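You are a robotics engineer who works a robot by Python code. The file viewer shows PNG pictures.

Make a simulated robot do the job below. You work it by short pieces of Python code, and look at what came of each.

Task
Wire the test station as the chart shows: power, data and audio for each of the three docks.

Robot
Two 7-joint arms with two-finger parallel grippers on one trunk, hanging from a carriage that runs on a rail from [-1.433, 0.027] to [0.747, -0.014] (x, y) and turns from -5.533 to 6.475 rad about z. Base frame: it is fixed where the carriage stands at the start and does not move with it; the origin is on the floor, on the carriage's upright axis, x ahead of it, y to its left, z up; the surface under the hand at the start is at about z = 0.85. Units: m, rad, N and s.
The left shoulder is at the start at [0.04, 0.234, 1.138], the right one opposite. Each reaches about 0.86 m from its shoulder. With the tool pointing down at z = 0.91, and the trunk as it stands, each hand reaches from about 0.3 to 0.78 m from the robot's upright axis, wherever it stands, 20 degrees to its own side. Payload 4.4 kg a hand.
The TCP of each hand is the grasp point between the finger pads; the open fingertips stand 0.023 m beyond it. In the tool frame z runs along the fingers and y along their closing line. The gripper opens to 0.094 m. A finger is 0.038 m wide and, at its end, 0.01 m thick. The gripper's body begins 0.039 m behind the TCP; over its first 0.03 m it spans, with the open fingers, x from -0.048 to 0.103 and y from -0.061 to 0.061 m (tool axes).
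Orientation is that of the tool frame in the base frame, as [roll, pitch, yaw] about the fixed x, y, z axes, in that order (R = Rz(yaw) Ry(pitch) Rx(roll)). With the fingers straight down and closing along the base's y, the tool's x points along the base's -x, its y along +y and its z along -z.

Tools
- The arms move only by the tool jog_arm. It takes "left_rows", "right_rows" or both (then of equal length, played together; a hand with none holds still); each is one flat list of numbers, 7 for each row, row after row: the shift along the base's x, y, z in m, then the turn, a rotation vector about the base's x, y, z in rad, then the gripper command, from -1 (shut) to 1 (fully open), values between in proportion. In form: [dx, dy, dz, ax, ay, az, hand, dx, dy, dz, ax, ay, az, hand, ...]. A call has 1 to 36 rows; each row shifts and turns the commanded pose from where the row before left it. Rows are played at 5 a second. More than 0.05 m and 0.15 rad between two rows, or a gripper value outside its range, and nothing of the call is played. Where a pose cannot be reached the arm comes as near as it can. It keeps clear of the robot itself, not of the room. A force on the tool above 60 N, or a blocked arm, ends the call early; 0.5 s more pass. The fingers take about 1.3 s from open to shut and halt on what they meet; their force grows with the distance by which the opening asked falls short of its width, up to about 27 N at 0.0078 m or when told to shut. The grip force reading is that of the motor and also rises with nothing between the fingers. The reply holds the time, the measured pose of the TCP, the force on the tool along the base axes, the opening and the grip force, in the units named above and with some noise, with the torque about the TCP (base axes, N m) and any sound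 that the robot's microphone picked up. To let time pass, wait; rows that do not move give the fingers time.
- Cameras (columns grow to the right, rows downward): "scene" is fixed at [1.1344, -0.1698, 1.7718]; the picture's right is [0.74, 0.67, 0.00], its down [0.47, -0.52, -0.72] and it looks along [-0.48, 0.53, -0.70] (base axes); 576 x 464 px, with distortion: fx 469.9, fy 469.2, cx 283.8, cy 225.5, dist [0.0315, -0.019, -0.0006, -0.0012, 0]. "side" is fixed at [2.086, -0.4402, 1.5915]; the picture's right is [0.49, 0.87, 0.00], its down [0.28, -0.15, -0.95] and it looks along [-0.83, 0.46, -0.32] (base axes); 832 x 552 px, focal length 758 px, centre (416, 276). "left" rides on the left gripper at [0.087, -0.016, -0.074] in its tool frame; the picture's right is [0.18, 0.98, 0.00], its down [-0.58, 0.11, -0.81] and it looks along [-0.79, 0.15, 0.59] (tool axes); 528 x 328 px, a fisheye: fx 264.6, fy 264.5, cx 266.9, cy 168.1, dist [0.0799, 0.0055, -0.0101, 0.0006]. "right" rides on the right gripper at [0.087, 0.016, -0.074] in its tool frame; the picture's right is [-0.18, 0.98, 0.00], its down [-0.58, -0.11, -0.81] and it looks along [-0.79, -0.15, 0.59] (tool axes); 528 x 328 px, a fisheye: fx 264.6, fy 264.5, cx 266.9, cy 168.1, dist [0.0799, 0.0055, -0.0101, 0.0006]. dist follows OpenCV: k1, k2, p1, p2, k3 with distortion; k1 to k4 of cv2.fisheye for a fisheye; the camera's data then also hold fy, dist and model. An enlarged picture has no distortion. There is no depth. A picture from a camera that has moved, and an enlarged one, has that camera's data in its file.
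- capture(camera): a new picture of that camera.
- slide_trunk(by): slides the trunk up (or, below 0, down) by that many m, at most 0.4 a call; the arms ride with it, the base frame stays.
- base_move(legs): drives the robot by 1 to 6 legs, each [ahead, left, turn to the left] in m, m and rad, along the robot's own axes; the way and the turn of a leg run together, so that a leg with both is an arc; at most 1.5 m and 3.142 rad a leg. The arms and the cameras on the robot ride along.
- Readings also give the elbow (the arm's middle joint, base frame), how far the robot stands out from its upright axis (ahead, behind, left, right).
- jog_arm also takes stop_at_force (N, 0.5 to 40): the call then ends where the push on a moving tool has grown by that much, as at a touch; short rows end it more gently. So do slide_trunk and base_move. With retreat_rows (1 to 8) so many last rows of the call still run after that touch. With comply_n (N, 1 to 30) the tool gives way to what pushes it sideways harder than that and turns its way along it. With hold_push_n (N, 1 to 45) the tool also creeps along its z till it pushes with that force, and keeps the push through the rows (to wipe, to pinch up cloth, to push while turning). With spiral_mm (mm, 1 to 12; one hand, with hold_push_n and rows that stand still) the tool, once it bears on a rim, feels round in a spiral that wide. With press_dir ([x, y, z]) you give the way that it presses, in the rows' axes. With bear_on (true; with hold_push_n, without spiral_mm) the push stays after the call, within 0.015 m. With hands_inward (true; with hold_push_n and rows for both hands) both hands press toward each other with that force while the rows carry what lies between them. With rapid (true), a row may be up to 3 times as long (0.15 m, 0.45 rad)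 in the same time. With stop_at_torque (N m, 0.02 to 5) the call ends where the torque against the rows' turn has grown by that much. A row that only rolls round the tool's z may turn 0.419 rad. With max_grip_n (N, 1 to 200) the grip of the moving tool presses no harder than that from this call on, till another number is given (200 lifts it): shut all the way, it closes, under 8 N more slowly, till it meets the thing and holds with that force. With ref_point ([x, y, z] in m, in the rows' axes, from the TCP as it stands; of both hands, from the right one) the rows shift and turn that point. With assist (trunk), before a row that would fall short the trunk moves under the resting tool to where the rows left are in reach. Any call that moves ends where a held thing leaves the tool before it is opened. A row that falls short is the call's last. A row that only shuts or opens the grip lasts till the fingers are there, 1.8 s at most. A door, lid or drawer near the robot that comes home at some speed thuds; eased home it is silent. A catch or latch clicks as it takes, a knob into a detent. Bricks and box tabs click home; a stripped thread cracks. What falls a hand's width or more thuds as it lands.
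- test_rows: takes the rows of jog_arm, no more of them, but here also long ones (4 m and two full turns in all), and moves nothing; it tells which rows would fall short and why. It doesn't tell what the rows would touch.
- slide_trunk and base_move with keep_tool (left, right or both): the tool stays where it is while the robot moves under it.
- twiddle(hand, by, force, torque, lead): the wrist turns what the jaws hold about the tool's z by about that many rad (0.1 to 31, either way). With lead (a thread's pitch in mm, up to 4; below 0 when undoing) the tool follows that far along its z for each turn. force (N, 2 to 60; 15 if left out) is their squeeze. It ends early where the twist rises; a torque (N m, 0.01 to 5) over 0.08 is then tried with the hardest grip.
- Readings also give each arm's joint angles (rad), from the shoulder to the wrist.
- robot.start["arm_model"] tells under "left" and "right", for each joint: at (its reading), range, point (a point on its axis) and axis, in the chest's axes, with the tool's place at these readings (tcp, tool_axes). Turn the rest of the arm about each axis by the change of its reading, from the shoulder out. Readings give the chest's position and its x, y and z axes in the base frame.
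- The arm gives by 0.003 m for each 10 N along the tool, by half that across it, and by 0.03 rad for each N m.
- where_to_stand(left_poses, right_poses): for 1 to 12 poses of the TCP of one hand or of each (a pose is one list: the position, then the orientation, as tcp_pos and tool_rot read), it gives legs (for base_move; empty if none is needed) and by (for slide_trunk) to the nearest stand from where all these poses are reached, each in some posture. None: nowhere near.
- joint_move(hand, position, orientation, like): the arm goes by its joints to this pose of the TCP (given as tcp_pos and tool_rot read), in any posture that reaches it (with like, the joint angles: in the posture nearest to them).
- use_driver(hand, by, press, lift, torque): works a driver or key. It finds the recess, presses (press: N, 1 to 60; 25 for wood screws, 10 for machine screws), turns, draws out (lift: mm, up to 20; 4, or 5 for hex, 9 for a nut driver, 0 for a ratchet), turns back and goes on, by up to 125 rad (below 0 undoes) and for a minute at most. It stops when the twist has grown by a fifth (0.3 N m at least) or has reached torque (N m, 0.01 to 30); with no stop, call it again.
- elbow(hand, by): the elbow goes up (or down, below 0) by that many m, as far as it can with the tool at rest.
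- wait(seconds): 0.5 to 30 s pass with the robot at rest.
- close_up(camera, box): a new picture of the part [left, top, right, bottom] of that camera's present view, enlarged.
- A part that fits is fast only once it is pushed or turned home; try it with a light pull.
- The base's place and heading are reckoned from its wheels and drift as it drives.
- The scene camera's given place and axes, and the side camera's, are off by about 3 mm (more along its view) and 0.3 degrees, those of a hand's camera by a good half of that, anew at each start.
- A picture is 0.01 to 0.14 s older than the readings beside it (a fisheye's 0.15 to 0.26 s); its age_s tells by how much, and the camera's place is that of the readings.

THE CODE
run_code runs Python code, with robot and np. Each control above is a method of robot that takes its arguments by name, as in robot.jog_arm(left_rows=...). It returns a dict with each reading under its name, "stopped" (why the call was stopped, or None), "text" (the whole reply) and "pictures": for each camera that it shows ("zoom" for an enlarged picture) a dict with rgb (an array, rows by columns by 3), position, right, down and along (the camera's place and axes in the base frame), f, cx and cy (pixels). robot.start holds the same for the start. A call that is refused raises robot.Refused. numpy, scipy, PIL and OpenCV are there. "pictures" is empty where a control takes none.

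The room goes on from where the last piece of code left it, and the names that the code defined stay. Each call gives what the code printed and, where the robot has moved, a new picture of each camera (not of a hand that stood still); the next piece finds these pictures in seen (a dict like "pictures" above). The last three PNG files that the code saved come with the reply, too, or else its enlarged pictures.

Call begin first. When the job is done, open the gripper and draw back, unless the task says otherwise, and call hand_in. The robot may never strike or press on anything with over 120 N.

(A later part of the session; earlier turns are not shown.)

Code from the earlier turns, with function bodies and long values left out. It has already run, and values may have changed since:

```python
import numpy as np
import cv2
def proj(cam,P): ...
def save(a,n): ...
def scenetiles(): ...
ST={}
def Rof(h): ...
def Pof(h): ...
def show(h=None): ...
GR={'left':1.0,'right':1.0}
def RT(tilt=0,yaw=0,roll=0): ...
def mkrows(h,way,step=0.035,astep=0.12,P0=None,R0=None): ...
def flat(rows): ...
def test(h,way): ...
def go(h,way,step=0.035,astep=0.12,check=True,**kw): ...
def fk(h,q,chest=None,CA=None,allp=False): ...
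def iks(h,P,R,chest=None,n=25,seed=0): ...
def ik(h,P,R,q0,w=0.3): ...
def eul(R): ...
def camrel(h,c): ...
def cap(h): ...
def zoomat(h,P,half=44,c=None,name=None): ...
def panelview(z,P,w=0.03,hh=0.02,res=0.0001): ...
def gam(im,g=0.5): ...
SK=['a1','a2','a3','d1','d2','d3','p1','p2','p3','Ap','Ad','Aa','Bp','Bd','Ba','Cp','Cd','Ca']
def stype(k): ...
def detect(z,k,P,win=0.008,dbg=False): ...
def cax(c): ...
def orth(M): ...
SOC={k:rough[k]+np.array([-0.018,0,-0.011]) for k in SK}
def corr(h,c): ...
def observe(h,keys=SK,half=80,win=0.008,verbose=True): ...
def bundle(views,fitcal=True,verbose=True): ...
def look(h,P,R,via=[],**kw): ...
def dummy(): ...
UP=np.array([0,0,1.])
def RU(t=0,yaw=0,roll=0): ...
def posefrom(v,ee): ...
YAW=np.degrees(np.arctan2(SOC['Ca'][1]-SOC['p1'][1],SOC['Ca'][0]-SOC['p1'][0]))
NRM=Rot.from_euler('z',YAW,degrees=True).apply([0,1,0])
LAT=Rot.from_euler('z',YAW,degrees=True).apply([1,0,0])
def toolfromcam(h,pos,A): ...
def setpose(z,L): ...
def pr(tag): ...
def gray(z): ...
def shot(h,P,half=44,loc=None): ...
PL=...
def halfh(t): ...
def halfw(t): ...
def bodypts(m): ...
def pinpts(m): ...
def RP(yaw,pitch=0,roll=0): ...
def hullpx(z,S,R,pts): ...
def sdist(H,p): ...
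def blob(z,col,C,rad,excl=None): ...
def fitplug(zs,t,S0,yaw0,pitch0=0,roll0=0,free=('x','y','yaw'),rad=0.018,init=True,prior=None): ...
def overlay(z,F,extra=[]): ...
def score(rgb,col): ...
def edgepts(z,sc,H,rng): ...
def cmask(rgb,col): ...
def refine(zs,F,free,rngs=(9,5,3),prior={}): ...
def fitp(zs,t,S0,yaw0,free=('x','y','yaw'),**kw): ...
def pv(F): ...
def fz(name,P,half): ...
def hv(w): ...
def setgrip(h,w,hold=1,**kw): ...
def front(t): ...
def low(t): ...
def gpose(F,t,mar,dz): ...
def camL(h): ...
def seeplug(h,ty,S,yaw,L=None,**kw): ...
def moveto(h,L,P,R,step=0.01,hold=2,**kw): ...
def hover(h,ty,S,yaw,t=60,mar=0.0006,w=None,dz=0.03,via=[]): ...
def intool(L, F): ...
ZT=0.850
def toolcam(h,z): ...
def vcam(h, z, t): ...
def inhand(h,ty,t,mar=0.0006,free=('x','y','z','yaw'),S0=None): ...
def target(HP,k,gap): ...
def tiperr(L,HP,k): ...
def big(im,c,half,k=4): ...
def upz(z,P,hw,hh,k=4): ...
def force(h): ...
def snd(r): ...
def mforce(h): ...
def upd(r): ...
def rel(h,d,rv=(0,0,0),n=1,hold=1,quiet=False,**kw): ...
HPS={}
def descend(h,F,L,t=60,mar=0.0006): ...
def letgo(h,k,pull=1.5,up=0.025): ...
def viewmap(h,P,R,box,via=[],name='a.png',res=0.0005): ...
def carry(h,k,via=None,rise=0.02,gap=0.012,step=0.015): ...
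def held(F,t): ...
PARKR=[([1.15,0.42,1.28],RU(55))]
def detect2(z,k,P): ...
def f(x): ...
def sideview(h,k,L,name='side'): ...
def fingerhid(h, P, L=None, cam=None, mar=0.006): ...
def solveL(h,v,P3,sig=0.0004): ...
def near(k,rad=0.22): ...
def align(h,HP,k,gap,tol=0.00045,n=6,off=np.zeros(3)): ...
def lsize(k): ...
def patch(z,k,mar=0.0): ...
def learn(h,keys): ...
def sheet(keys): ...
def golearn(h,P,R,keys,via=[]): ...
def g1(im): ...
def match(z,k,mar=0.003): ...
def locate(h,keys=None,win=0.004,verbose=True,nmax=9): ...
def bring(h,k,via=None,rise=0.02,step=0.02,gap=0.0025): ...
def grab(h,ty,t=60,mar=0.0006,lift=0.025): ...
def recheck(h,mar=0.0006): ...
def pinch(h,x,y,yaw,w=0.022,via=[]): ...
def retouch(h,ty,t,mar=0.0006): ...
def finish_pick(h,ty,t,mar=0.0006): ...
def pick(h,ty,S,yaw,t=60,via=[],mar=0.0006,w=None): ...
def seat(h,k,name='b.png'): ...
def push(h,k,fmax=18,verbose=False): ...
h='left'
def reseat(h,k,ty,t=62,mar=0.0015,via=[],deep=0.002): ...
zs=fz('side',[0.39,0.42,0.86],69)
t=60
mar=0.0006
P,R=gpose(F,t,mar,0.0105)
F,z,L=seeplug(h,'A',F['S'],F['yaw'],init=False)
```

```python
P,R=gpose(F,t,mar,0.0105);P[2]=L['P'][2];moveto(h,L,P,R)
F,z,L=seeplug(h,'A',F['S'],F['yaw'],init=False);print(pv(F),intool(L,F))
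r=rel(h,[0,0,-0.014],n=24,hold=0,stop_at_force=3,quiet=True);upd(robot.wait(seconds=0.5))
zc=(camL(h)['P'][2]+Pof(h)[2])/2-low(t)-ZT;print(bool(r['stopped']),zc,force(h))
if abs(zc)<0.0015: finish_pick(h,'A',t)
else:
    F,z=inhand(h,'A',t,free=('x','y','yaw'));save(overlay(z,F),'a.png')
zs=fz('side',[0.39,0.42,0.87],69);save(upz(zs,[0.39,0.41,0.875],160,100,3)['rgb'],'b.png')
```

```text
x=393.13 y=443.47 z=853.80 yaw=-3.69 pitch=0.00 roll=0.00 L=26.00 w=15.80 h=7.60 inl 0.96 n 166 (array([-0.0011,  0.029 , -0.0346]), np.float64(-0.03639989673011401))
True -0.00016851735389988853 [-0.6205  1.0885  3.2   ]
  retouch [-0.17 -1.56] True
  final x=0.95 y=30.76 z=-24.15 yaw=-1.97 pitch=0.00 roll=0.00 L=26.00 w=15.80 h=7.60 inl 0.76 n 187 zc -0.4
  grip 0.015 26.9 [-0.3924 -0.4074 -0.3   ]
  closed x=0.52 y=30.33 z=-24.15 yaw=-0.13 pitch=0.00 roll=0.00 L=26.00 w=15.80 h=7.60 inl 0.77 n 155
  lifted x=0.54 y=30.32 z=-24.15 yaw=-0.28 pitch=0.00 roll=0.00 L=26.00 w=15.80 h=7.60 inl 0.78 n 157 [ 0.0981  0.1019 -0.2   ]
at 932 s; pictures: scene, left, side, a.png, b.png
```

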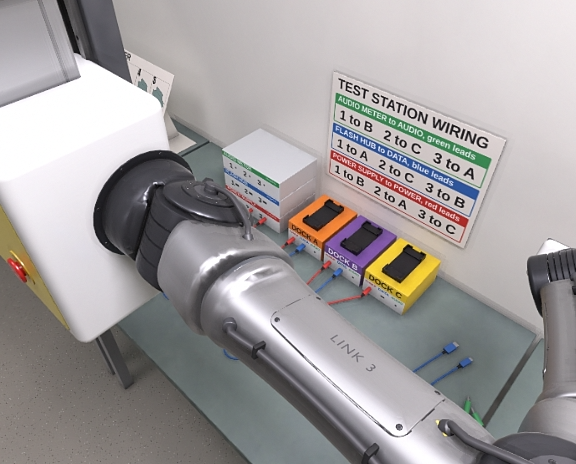

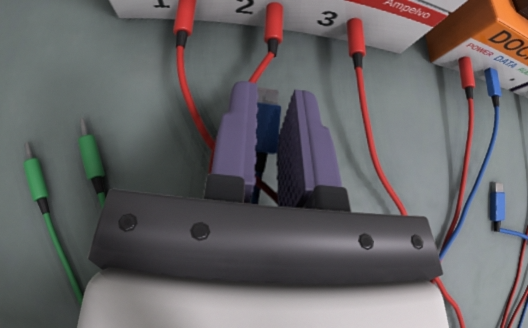

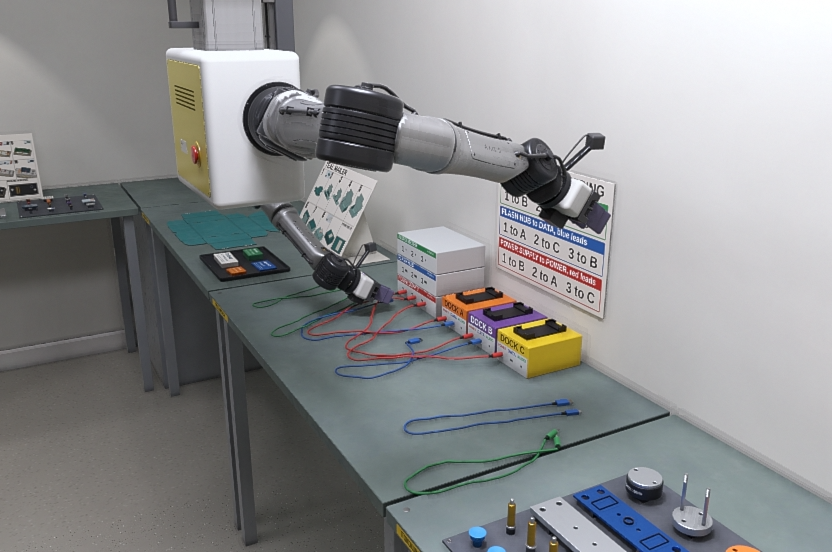

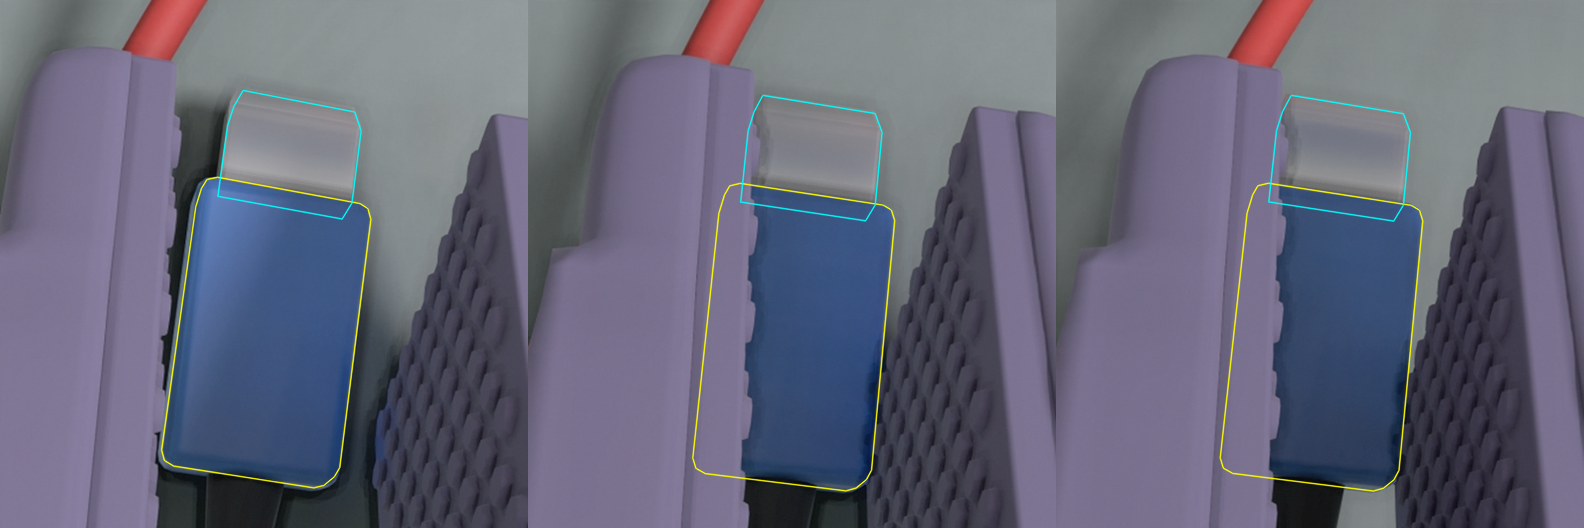

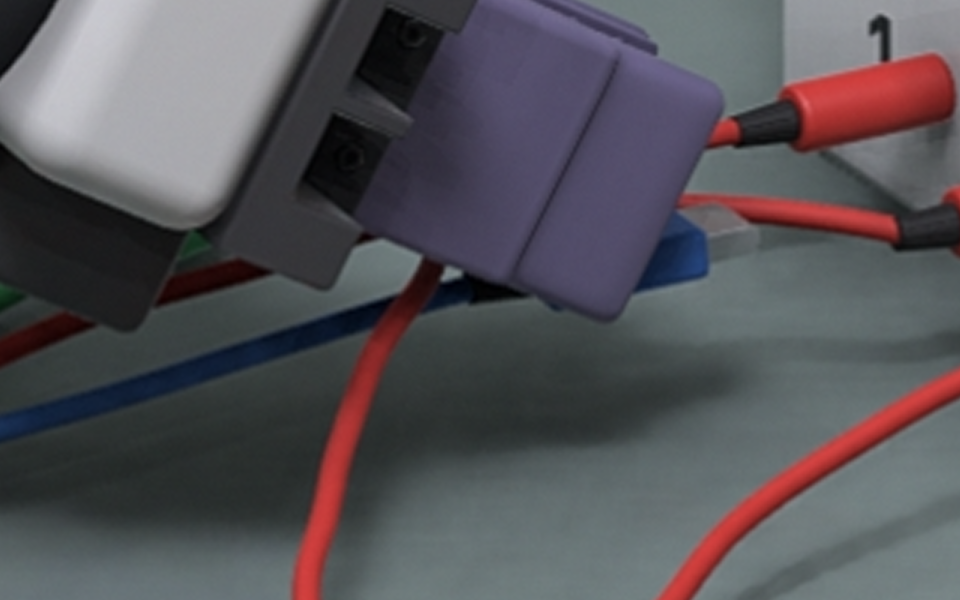

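```python
bring(h,'d1',via=[([0.395,0.425,0.935],RU(60,-3)),([0.375,0.435,0.965],RU(60,-2))],rise=0.004,step=0.008)
```

```text
carried [ 0.1925  0.4037 -0.2   ] 0.015
  recheck [-0.01  0.03  0.  ] -0.57 0.82
  align 12 0.76 [  1.96 -14.09   0.44] [ 0.07 -0.22 -0.08]
  align 12 0.89 [-0.3  -1.44  1.05] [ 0.08 -0.21 -0.08]
  align 12 0.77 [-0.11 -1.82 -0.05] [ 0.06 -0.22 -0.07]
at 940 s; pictures: scene, left, side, b.png
```

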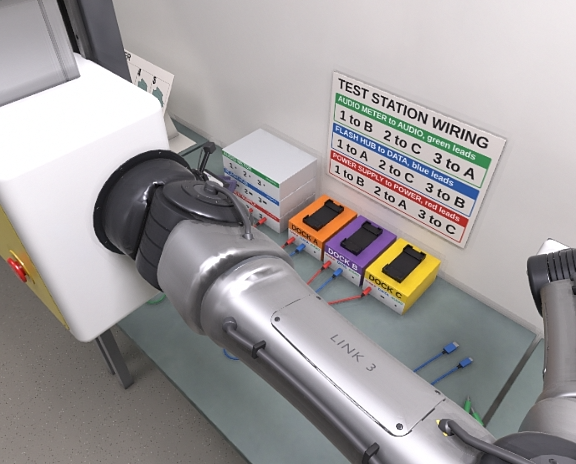

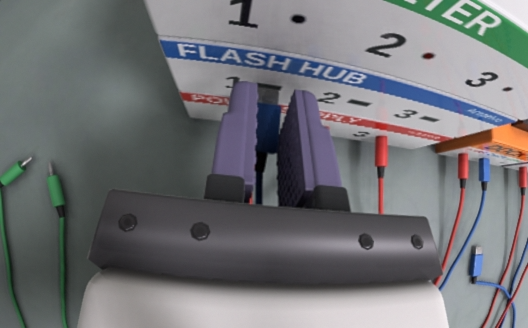

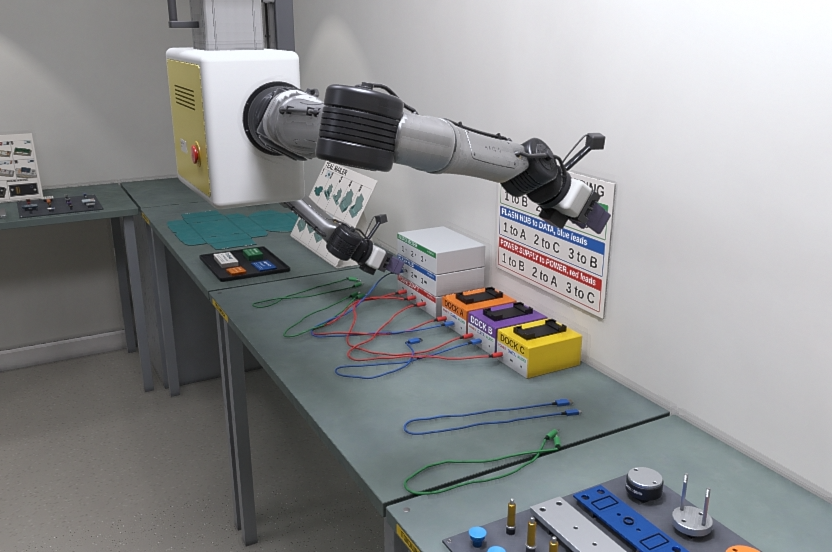

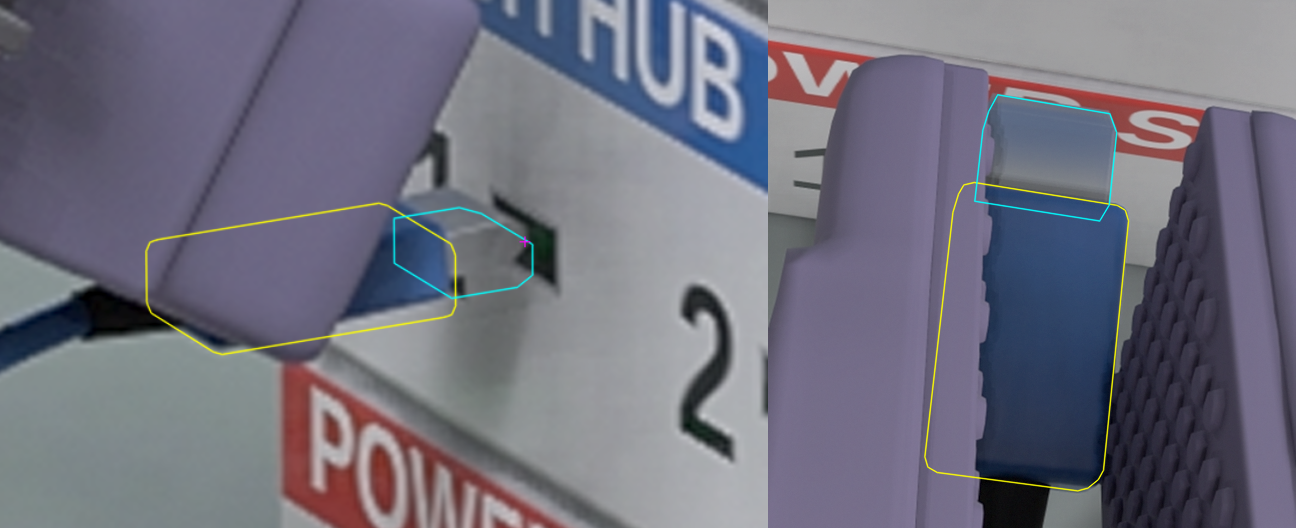

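```python
def refit(h,k,dz=0.0,pitch=0.0,apply=True):
    HP=HPS[h];L=locate(h,verbose=False);d,ang,S,Rp=tiperr(L,HP,k)
    zo=shot(h,S-Rp[:,1]*0.008,44,L);zs=upz(fz('side',SOC[k]-NRM*0.02,69),S-Rp[:,1]*0.008,70,50)
    zs['rgb']=cv2.GaussianBlur(zs['rgb'],(0,0),1.0)
    yaw=np.degrees(np.arctan2(-Rp[0,1],Rp[1,1]));p0=np.degrees(np.arcsin(Rp[2,1]))
    F0=dict(m=dict(HP['m']),t=HP['ty'],v=dict(x=S[0],y=S[1],z=S[2]+dz,yaw=yaw,pitch=p0+pitch,roll=0.,**{q:HP['m'][q] for q in('r','L','w','h') if q in HP['m']}))
    F=refine([zo,zs],F0,('x','y','z','yaw','pitch'),rngs=(9,6,5));print('  refit',pv(F),'dS',np.round((F['S']-S)*1000,2))
    im=np.hstack([cv2.resize(overlay(zs,F,[SOC[k]]),(739,528)),overlay(zo,F)])
    new=dict(HP);new['S']=L['R'].T@(F['S']-L['P']);new['R']=L['R'].T@RP(F['yaw'],F['pitch'],0)
    if apply: HPS[h]=new
    return im,new
im,new=refit(h,'d1',0.0015,2,apply=False);save(im,'a.png')
```

```text
refit x=341.86 y=500.91 z=938.00 yaw=-1.14 pitch=6.51 roll=0.00 L=26.00 w=15.80 h=7.60 inl 0.82 n 208 dS [-0.48 -0.74  2.33]
at 940 s; pictures: a.png
```

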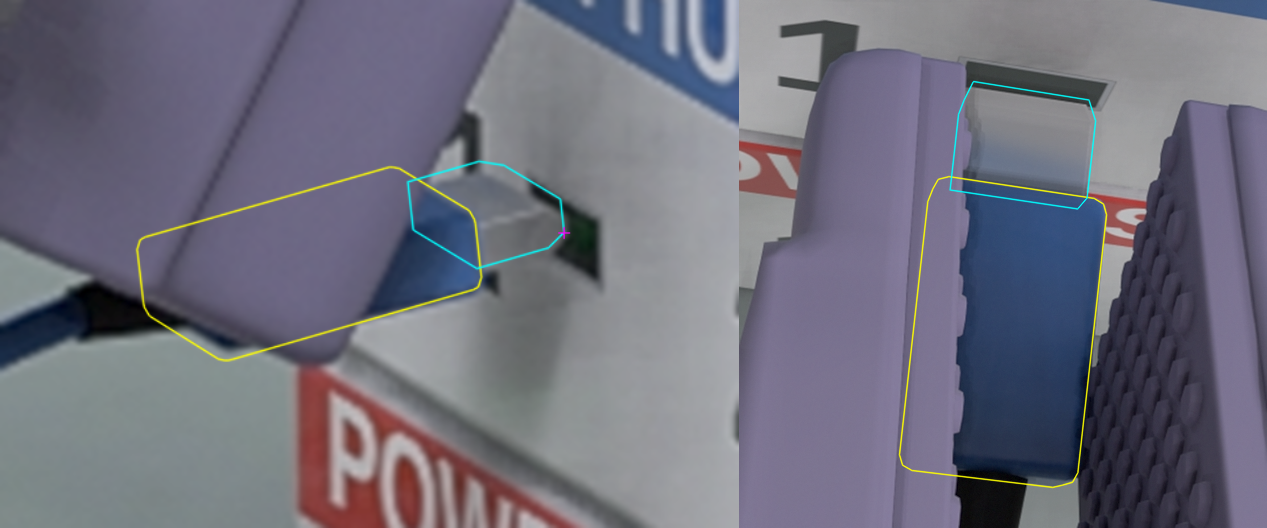

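```python
def tweak(h,dx=0,dy=0,dz=0,pitch=0):
    HP=HPS[h];t=HP['t'];HP['S']=HP['S']+RU(t).T@np.array([dx,dy,dz]);HP['R']=RU(t).T@RP(0,pitch)@RU(t)@HP['R']
def sidebig(h,k,L):
    d,ang,S,Rp=tiperr(L,HPS[h],k);zz=upz(fz('side',SOC[k]-NRM*0.02,69),SOC[k]-NRM*0.018,70,40,7)
    return overlay(zz,dict(S=S,R=Rp,m=HPS[h]['m']),[SOC[j] for j in SK])
tweak(h,-0.0002,-0.00055,0.0015,1.3)
rel(h,-NRM*0.002,hold=1)
L,d=align(h,HPS[h],'d1',0.0028);save(sidebig(h,'d1',L),'a.png')
```

```text
align 7 0.46 [-0.08 -2.66  1.68] [ 1.33 -0.22 -0.08]
  align 12 0.84 [-0.11 -4.49 -0.17] [-0.08 -0.2  -0.1 ]
  align 12 0.72 [-0.12 -2.84  0.07] [-0.1  -0.17 -0.06]
at 942 s; pictures: scene, side, a.png
```

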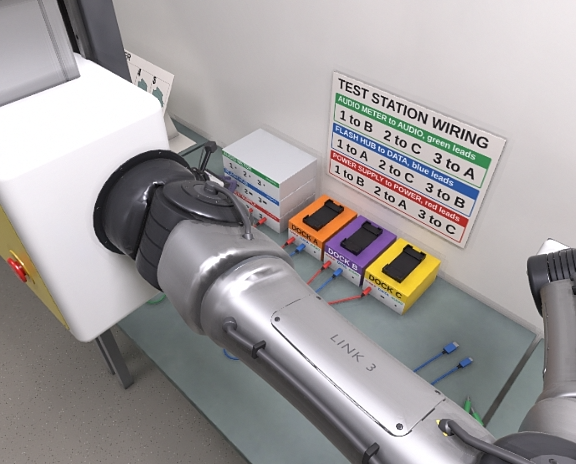

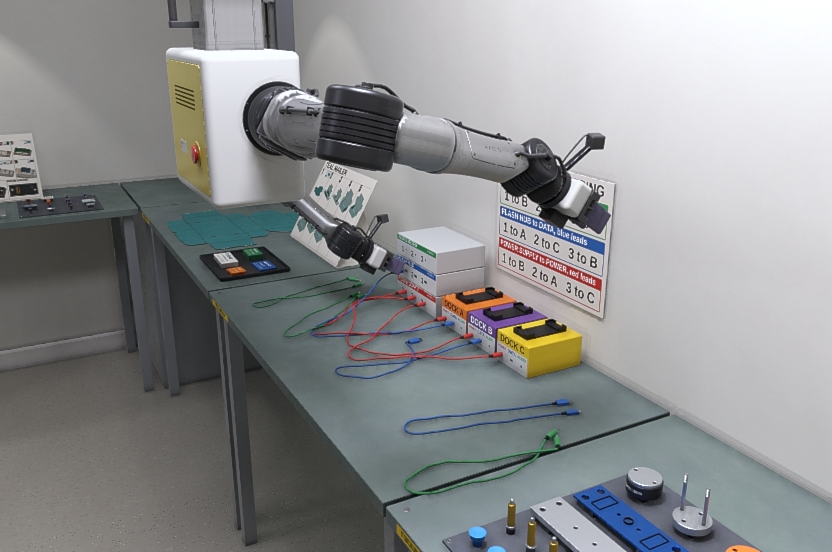

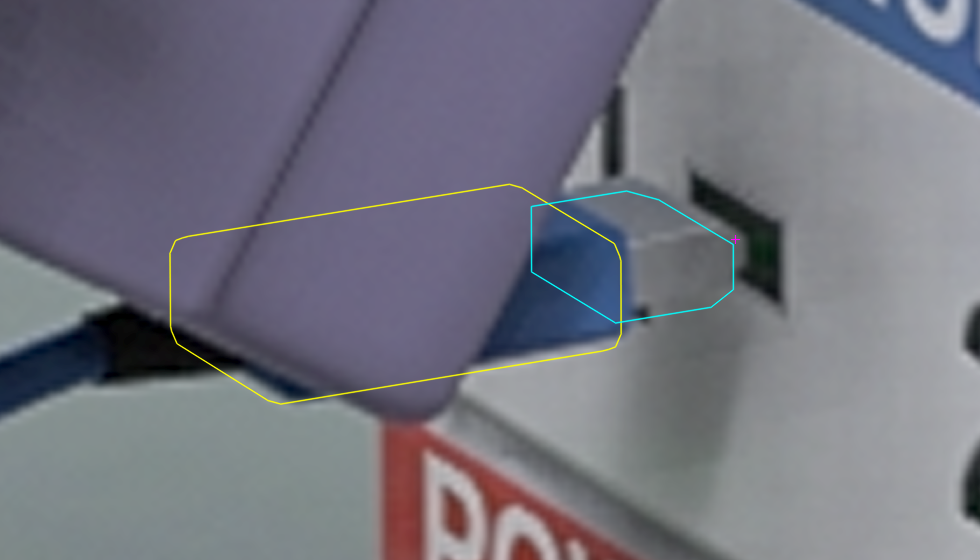

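```python
def sidebig(h,k,L):
    d,ang,S,Rp=tiperr(L,HPS[h],k);zz=upz(fz('side',SOC[k]-NRM*0.02,69),SOC[k]-NRM*0.018,70,40,7)
    m=HPS[h]['m'];im=overlay(zz,dict(S=S,R=Rp,m=m))
    p=proj(zz,SOC[k]);cv2.drawMarker(im,(int(p[0]),int(p[1])),(255,0,255),cv2.MARKER_CROSS,15,2)
    H=hullpx(zz,SOC[k]-NRM*(m['pin']-d[1]),RP(YAW),bodypts(m));cv2.polylines(im,[np.round(H*16).astype(np.int32)],True,(0,255,0),1,cv2.LINE_AA,4)
    return im
tweak(h,0,0.0003,0.0006,0.7)
L,d=align(h,HPS[h],'d1',0.0028,tol=0.00045);save(sidebig(h,'d1',L),'a.png')
```

```text
align 12 0.72 [-0.12 -2.53  0.78] [ 0.6  -0.17 -0.06]
  align 12 0.86 [ 0.38 -2.39  0.55] [ 0.27 -0.17  0.27]
  align 12 0.71 [-0.44 -3.   -0.54] [ 0.28 -0.2   0.24]
  align 12 0.81 [ 0.21 -2.44  0.47] [ 0.29 -0.16  0.26]
  align 12 0.83 [ 0.26 -2.44  0.41] [ 0.29 -0.17  0.26]
  align 12 0.91 [-0.42 -3.14  0.31] [ 0.3  -0.19  0.25]
at 947 s; pictures: scene, side, a.png
```

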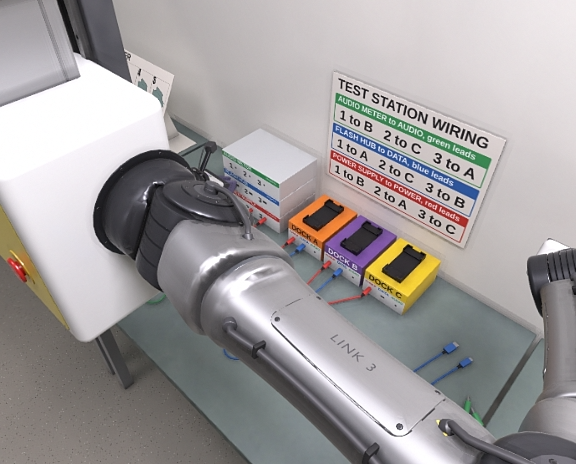

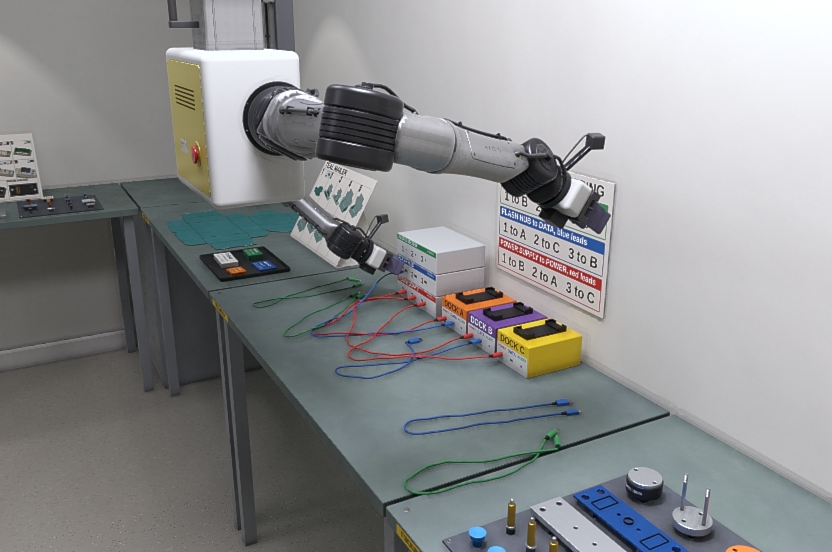

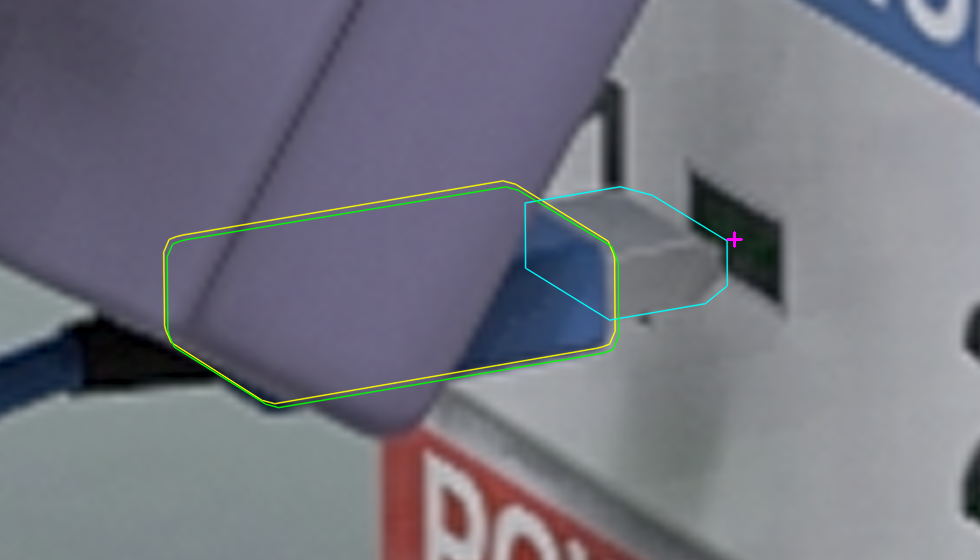

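```python
if seat(h,'d1'):
    viewmap(h,[0.60,0.39,1.0],RU(35),(0.42,0.82,0.22,0.52),via=[(Pof(h)+[0,-0.03,0.03],None),([0.5,0.40,1.02],RU(50))],res=0.0004)
```

```text
push 3 [-0.1 -2.2  0.7] [-0.3   1.75  0.02] 9
  push 4 [ 0.5 -3.7  1.3] [-0.06  2.76 -0.08] 9
  push 5 [ 0.2 -5.4  1.6] [-0.05  3.64 -0.03] 9
  push 6 [ 0.5 -5.8  0. ] [-0.04  3.84 -0.04] 9
  push 7 [ 0.2 -8.3  0.4] [-0.02  4.45 -0.08] 9
  push 8 [-0.  -9.7  1.1] [-0.06  5.07 -0.02] 9
  push 9 [  0.  -10.9   1.4] [-0.07  5.2  -0.01] 9
  push 10 [-0.1 -9.3  1.3] [0.   7.78 0.04] 9
   >> ['heard: snap'] t 963.7
  push 11 [ 0.2 -9.   1.1] [ 0.03  8.77 -0.04] 9
  push 12 [ -0.4 -13.4   2.7] [ 0.03  8.92 -0.04] 9
  push 13 [ -0.4 -15.8   3.8] [ 0.04  8.94 -0.03] 9
  push 14 [ -0.9 -18.7   4.5] [ 0.05  8.96 -0.02] 9
  force limit
at 968 s; pictures: scene, left, side
```

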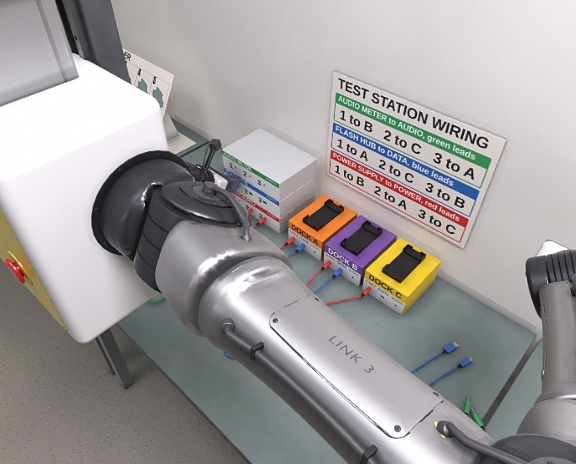

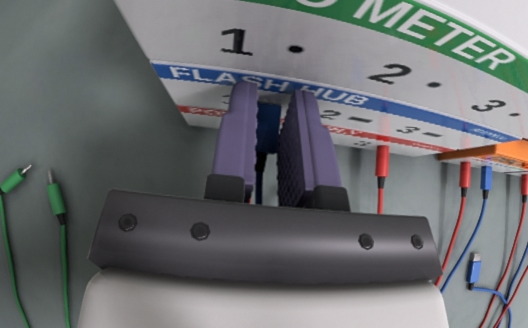

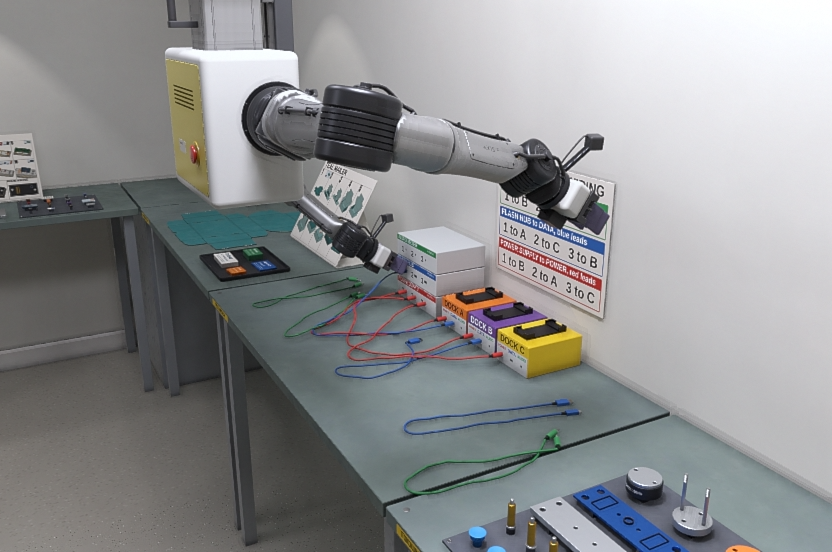

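```python
save(letgo(h,'d1'),'b.png')
zz=upz(fz('side',SOC['d1']-NRM*0.02,69),SOC['d1']-NRM*0.018,70,40,6);save(overlay(zz,dict(S=SOC['d1']+NRM*0.0003,R=RP(YAW),m=PL['A'])),'a.png')
```

```text
pull [ 0.9763  2.8688 -0.55  ]
  seated d1 10 x=342.53 y=511.80 z=935.73 yaw=-1.10 pitch=0.00 roll=0.00 L=26.00 w=15.80 h=7.60 inl 0.87 n 230 [-0.17 -0.67  0.  ]
at 978 s; pictures: scene, left, side, b.png, a.png
```

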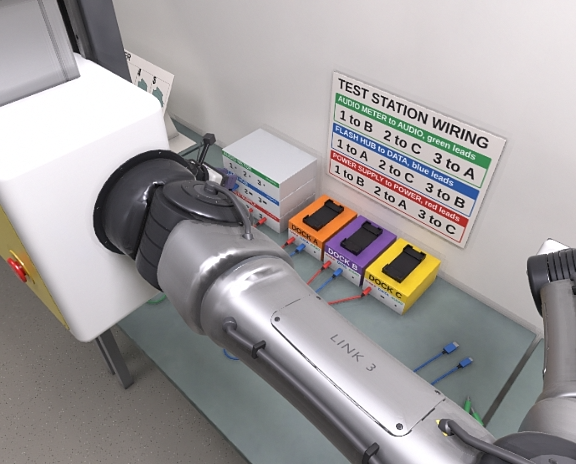

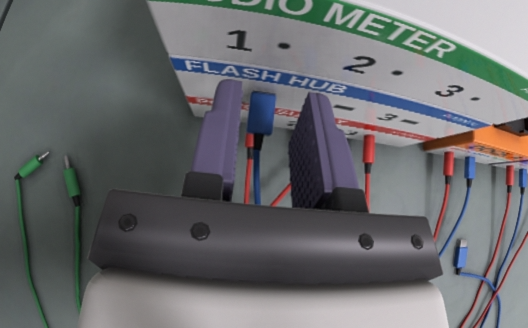

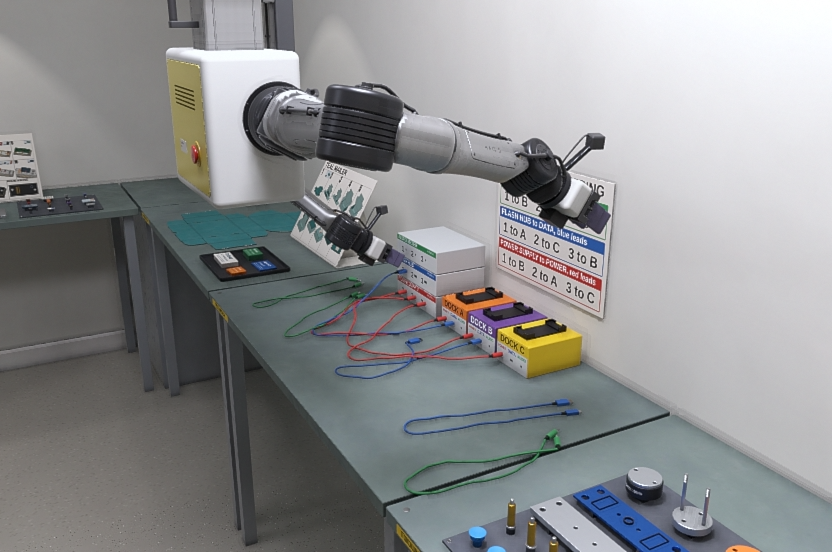

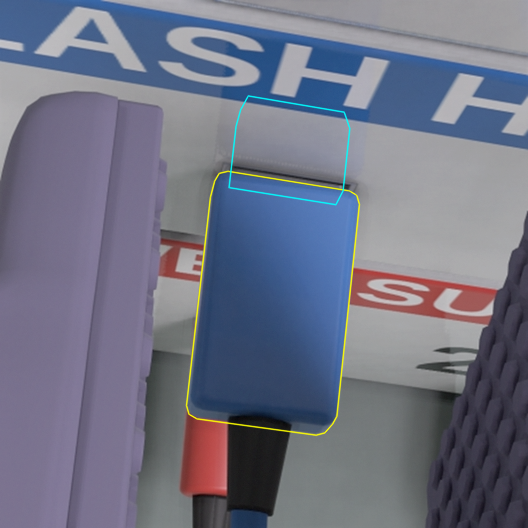

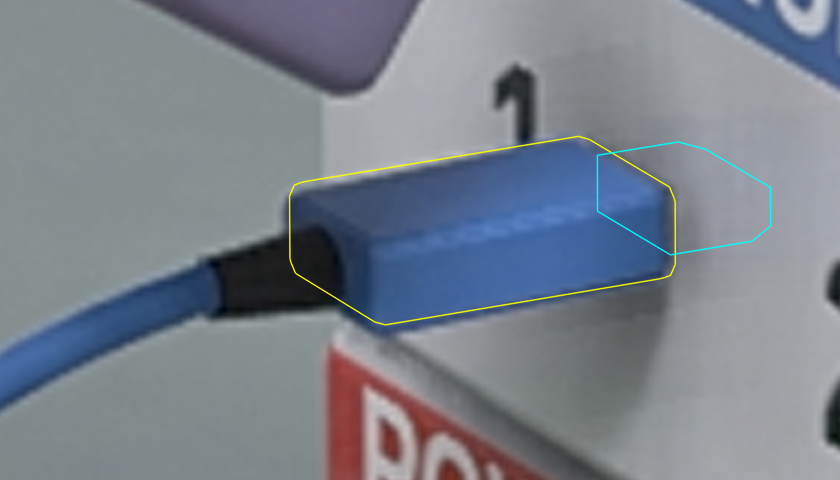

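```python
reseat(h,'d1','A',t=63,mar=0.002)
```

```text
loc left ['a1', 'na1', 'na2', 'a2', 'la1', 'nd3', 'na3', 'd3', 'a3', 'ld2', 'lp2'] of 12 res 0.80 e [-0.3  0.3  1.5 -1.2  0.7 -0.7]
x=342.62 y=511.95 z=935.73 yaw=-1.26 pitch=0.00 roll=0.00 L=26.00 w=15.80 h=7.60 inl 0.90 n 219 [-0.08 -0.51  0.  ]
[  0.46  -0.82 -12.87]
[ 0.62  0.72 -0.68]
grip 0.015 [-0.3075  0.3943  0.1   ]
[ 0.0005  0.0319 -0.0218] x=0.45 y=31.99 z=-21.83 yaw=-1.10 pitch=0.00 roll=0.00 L=26.00 w=15.80 h=7.60 inl 0.89 n 134
(array([-0.0002,  0.0085, -0.0002]), array([-0.2144,  0.0898,  0.0227]))
  push 0 [-0.5 -2.2  0.9] [-0.17  8.46 -0.15] 9
  push 1 [-0.6 -5.1  2.6] [-0.22  8.44 -0.13] 9
  push 2 [-0.5 -7.6  3.5] [-0.2   8.47 -0.2 ] 9
  push 3 [-0.9 -8.7  2.9] [-0.21  8.61 -0.2 ] 9
  push 4 [ -1.  -11.8   3.3] [-0.14  9.18 -0.41] 9
  push 5 [ -0.5 -13.9   4.7] [-0.07  9.22 -0.52] 9
  push 6 [ -1.4 -16.5   4.9] [ 0.02  9.33 -0.82] 9
  pull [ 1.8898  1.6258 -0.18  ]
  seated d1 10 x=342.57 y=512.68 z=935.73 yaw=-1.76 pitch=0.00 roll=0.00 L=26.00 w=15.80 h=7.60 inl 0.92 n 225 [-0.13  0.21  0.  ]
at 1004 s; pictures: scene, left, side, b.png
```

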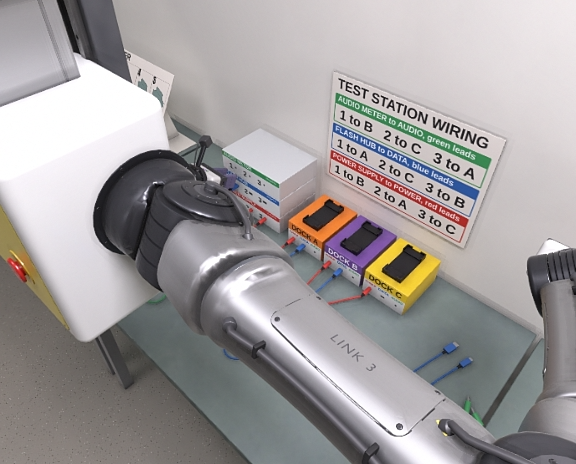

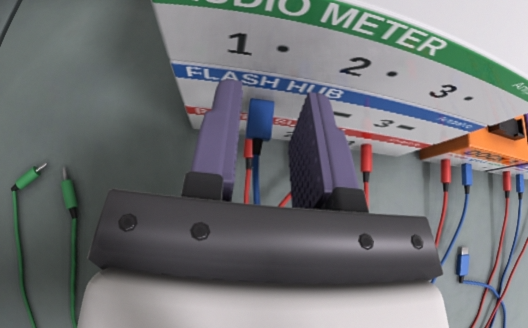

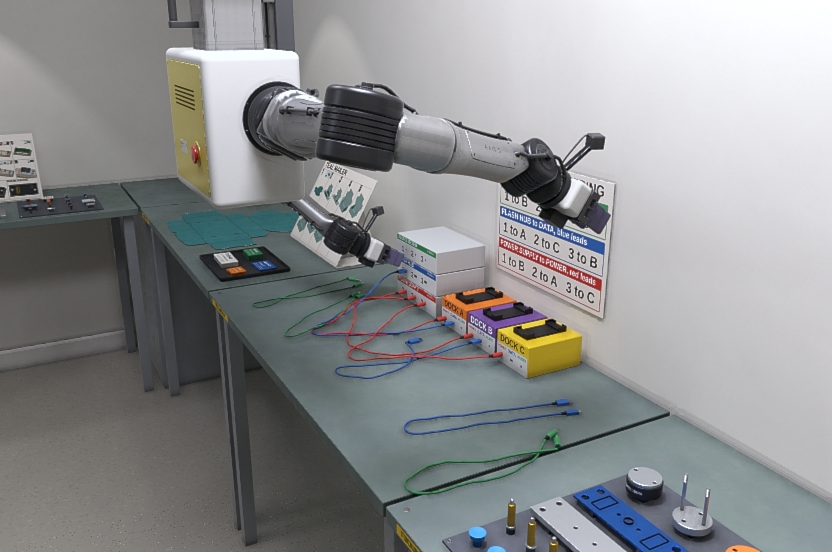

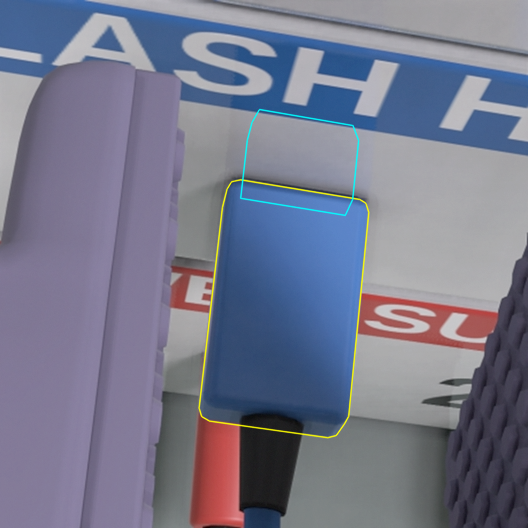

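```python
viewmap(h,[0.61,0.38,1.0],RU(30),(0.42,0.86,0.18,0.50),via=[(Pof(h)+[0,-0.04,0.03],None),([0.5,0.40,1.02],RU(50))],res=0.0004);
zs=fz('side',[0.62,0.33,0.86],75);save(zs['rgb'],'b.png')
```

```text
at 1008 s; pictures: scene, left, side, a.png, b.png
```

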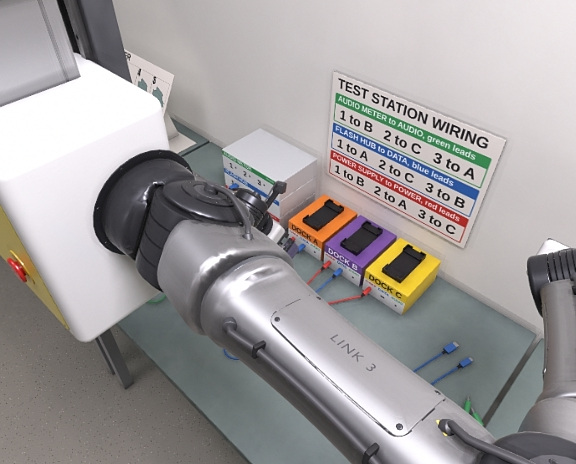

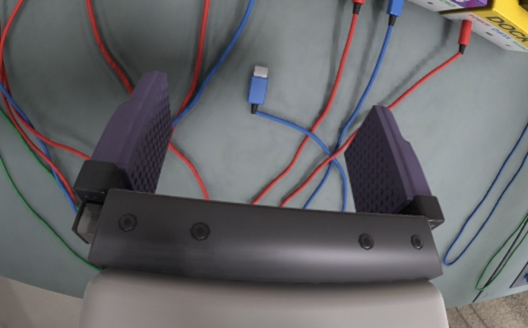

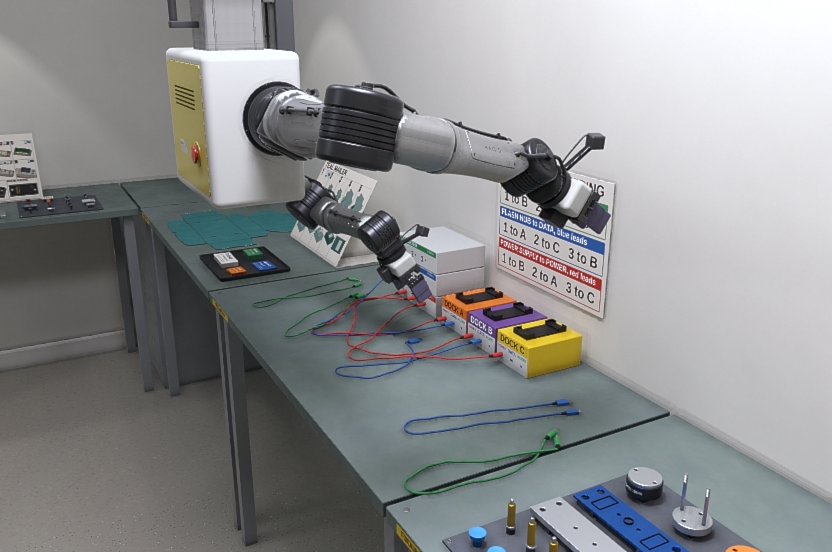

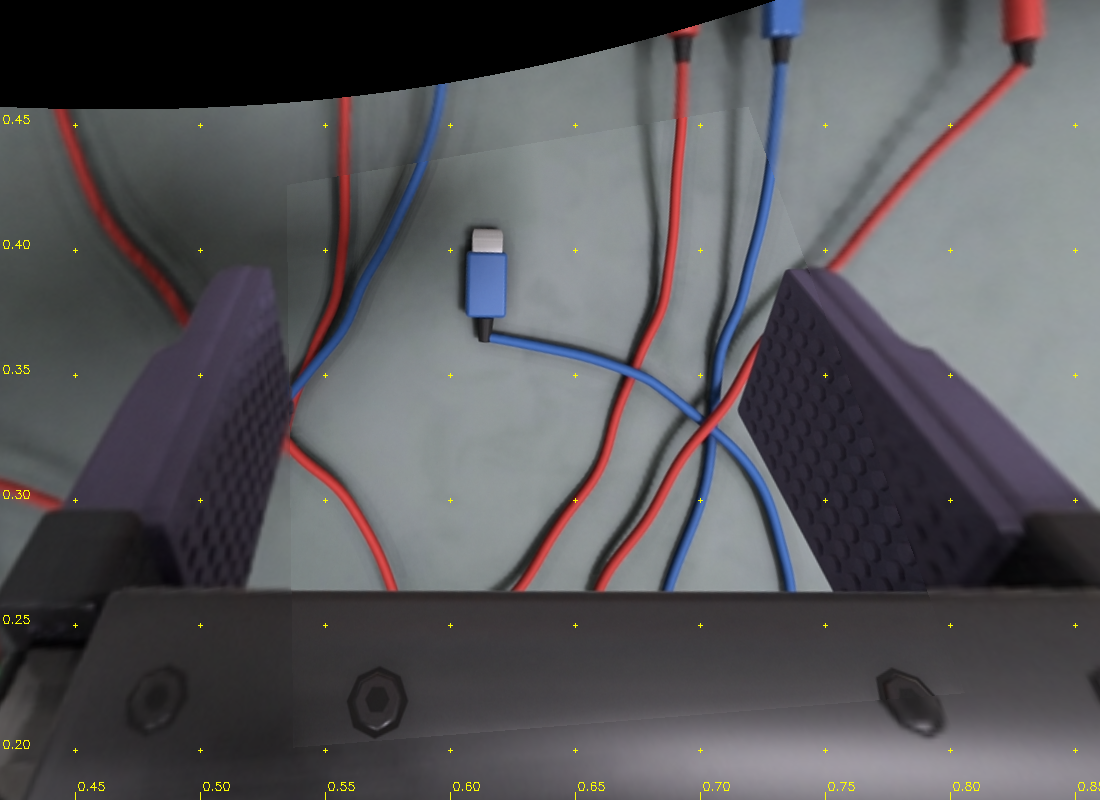

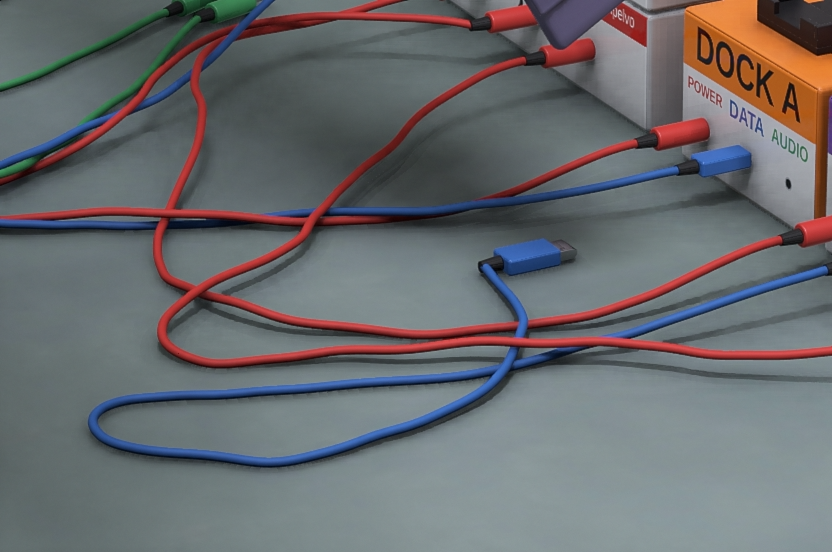

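```python
MAR=0.0011
def bring(h,k,via=None,rise=0.02,step=0.02,gap=0.003):
    ok=carry(h,k,via=via,rise=rise,step=step)
    F,z,d=recheck(h)
    if ok and np.linalg.norm(d)<0.0008:
        L,d=align(h,HPS[h],k,gap);save(np.hstack([cv2.resize(sidebig(h,k,L),(924,528)),overlay(z,F)]),'b.png');return True
    save(overlay(z,F),'b.png');return False
if pick(h,'A',[0.6148,0.399],-1,mar=MAR,w=0.032):
    bring(h,'d3',via=[([0.60,0.385,0.95],RU(60,0)),([0.47,0.43,0.975],RU(60,-1))],rise=0.01,step=0.01)
```

```text
x=614.70 y=399.93 z=853.80 yaw=-1.42 pitch=0.00 roll=0.00 L=26.00 w=15.80 h=7.60 inl 0.97 n 229
  low x=613.28 y=398.44 z=853.80 yaw=-1.57 pitch=0.00 roll=0.00 L=26.00 w=15.80 h=7.60 inl 0.99 n 272 [  0.37  29.9  -26.42] -0.06
  touch True corner over table 0.2 mm F [ 0.2075 -0.3962  0.    ] x=0.75 y=30.59 z=-24.15 yaw=-0.03 pitch=0.00 roll=0.00 L=26.00 w=15.80 h=7.60 inl 0.68 n 263
  final x=0.74 y=30.60 z=-24.15 yaw=-0.00 pitch=0.00 roll=0.00 L=26.00 w=15.80 h=7.60 inl 0.68 n 263 zc 0.2
  grip 0.0149 27.1 [-0.0056  0.2999 -0.7   ]
  closed x=0.37 y=29.93 z=-24.15 yaw=0.03 pitch=0.00 roll=0.00 L=26.00 w=15.80 h=7.60 inl 0.90 n 156
  lifted x=0.35 y=29.93 z=-24.15 yaw=0.06 pitch=0.00 roll=0.00 L=26.00 w=15.80 h=7.60 inl 0.95 n 156 [ 0.5868  0.7111 -0.2   ]
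  carried [0.6942 0.3131 0.    ] 0.0149
  recheck [-0.07  0.01  0.  ] -0.08 0.92
  align 11 0.83 [  0.9  -12.64   1.15] [ 0.03  0.   -0.05]
  align 10 0.73 [ 0.19 -3.31 -0.1 ] [ 0.04  0.01 -0.  ]
at 1029 s; pictures: scene, left, side, a.png, b.png
```

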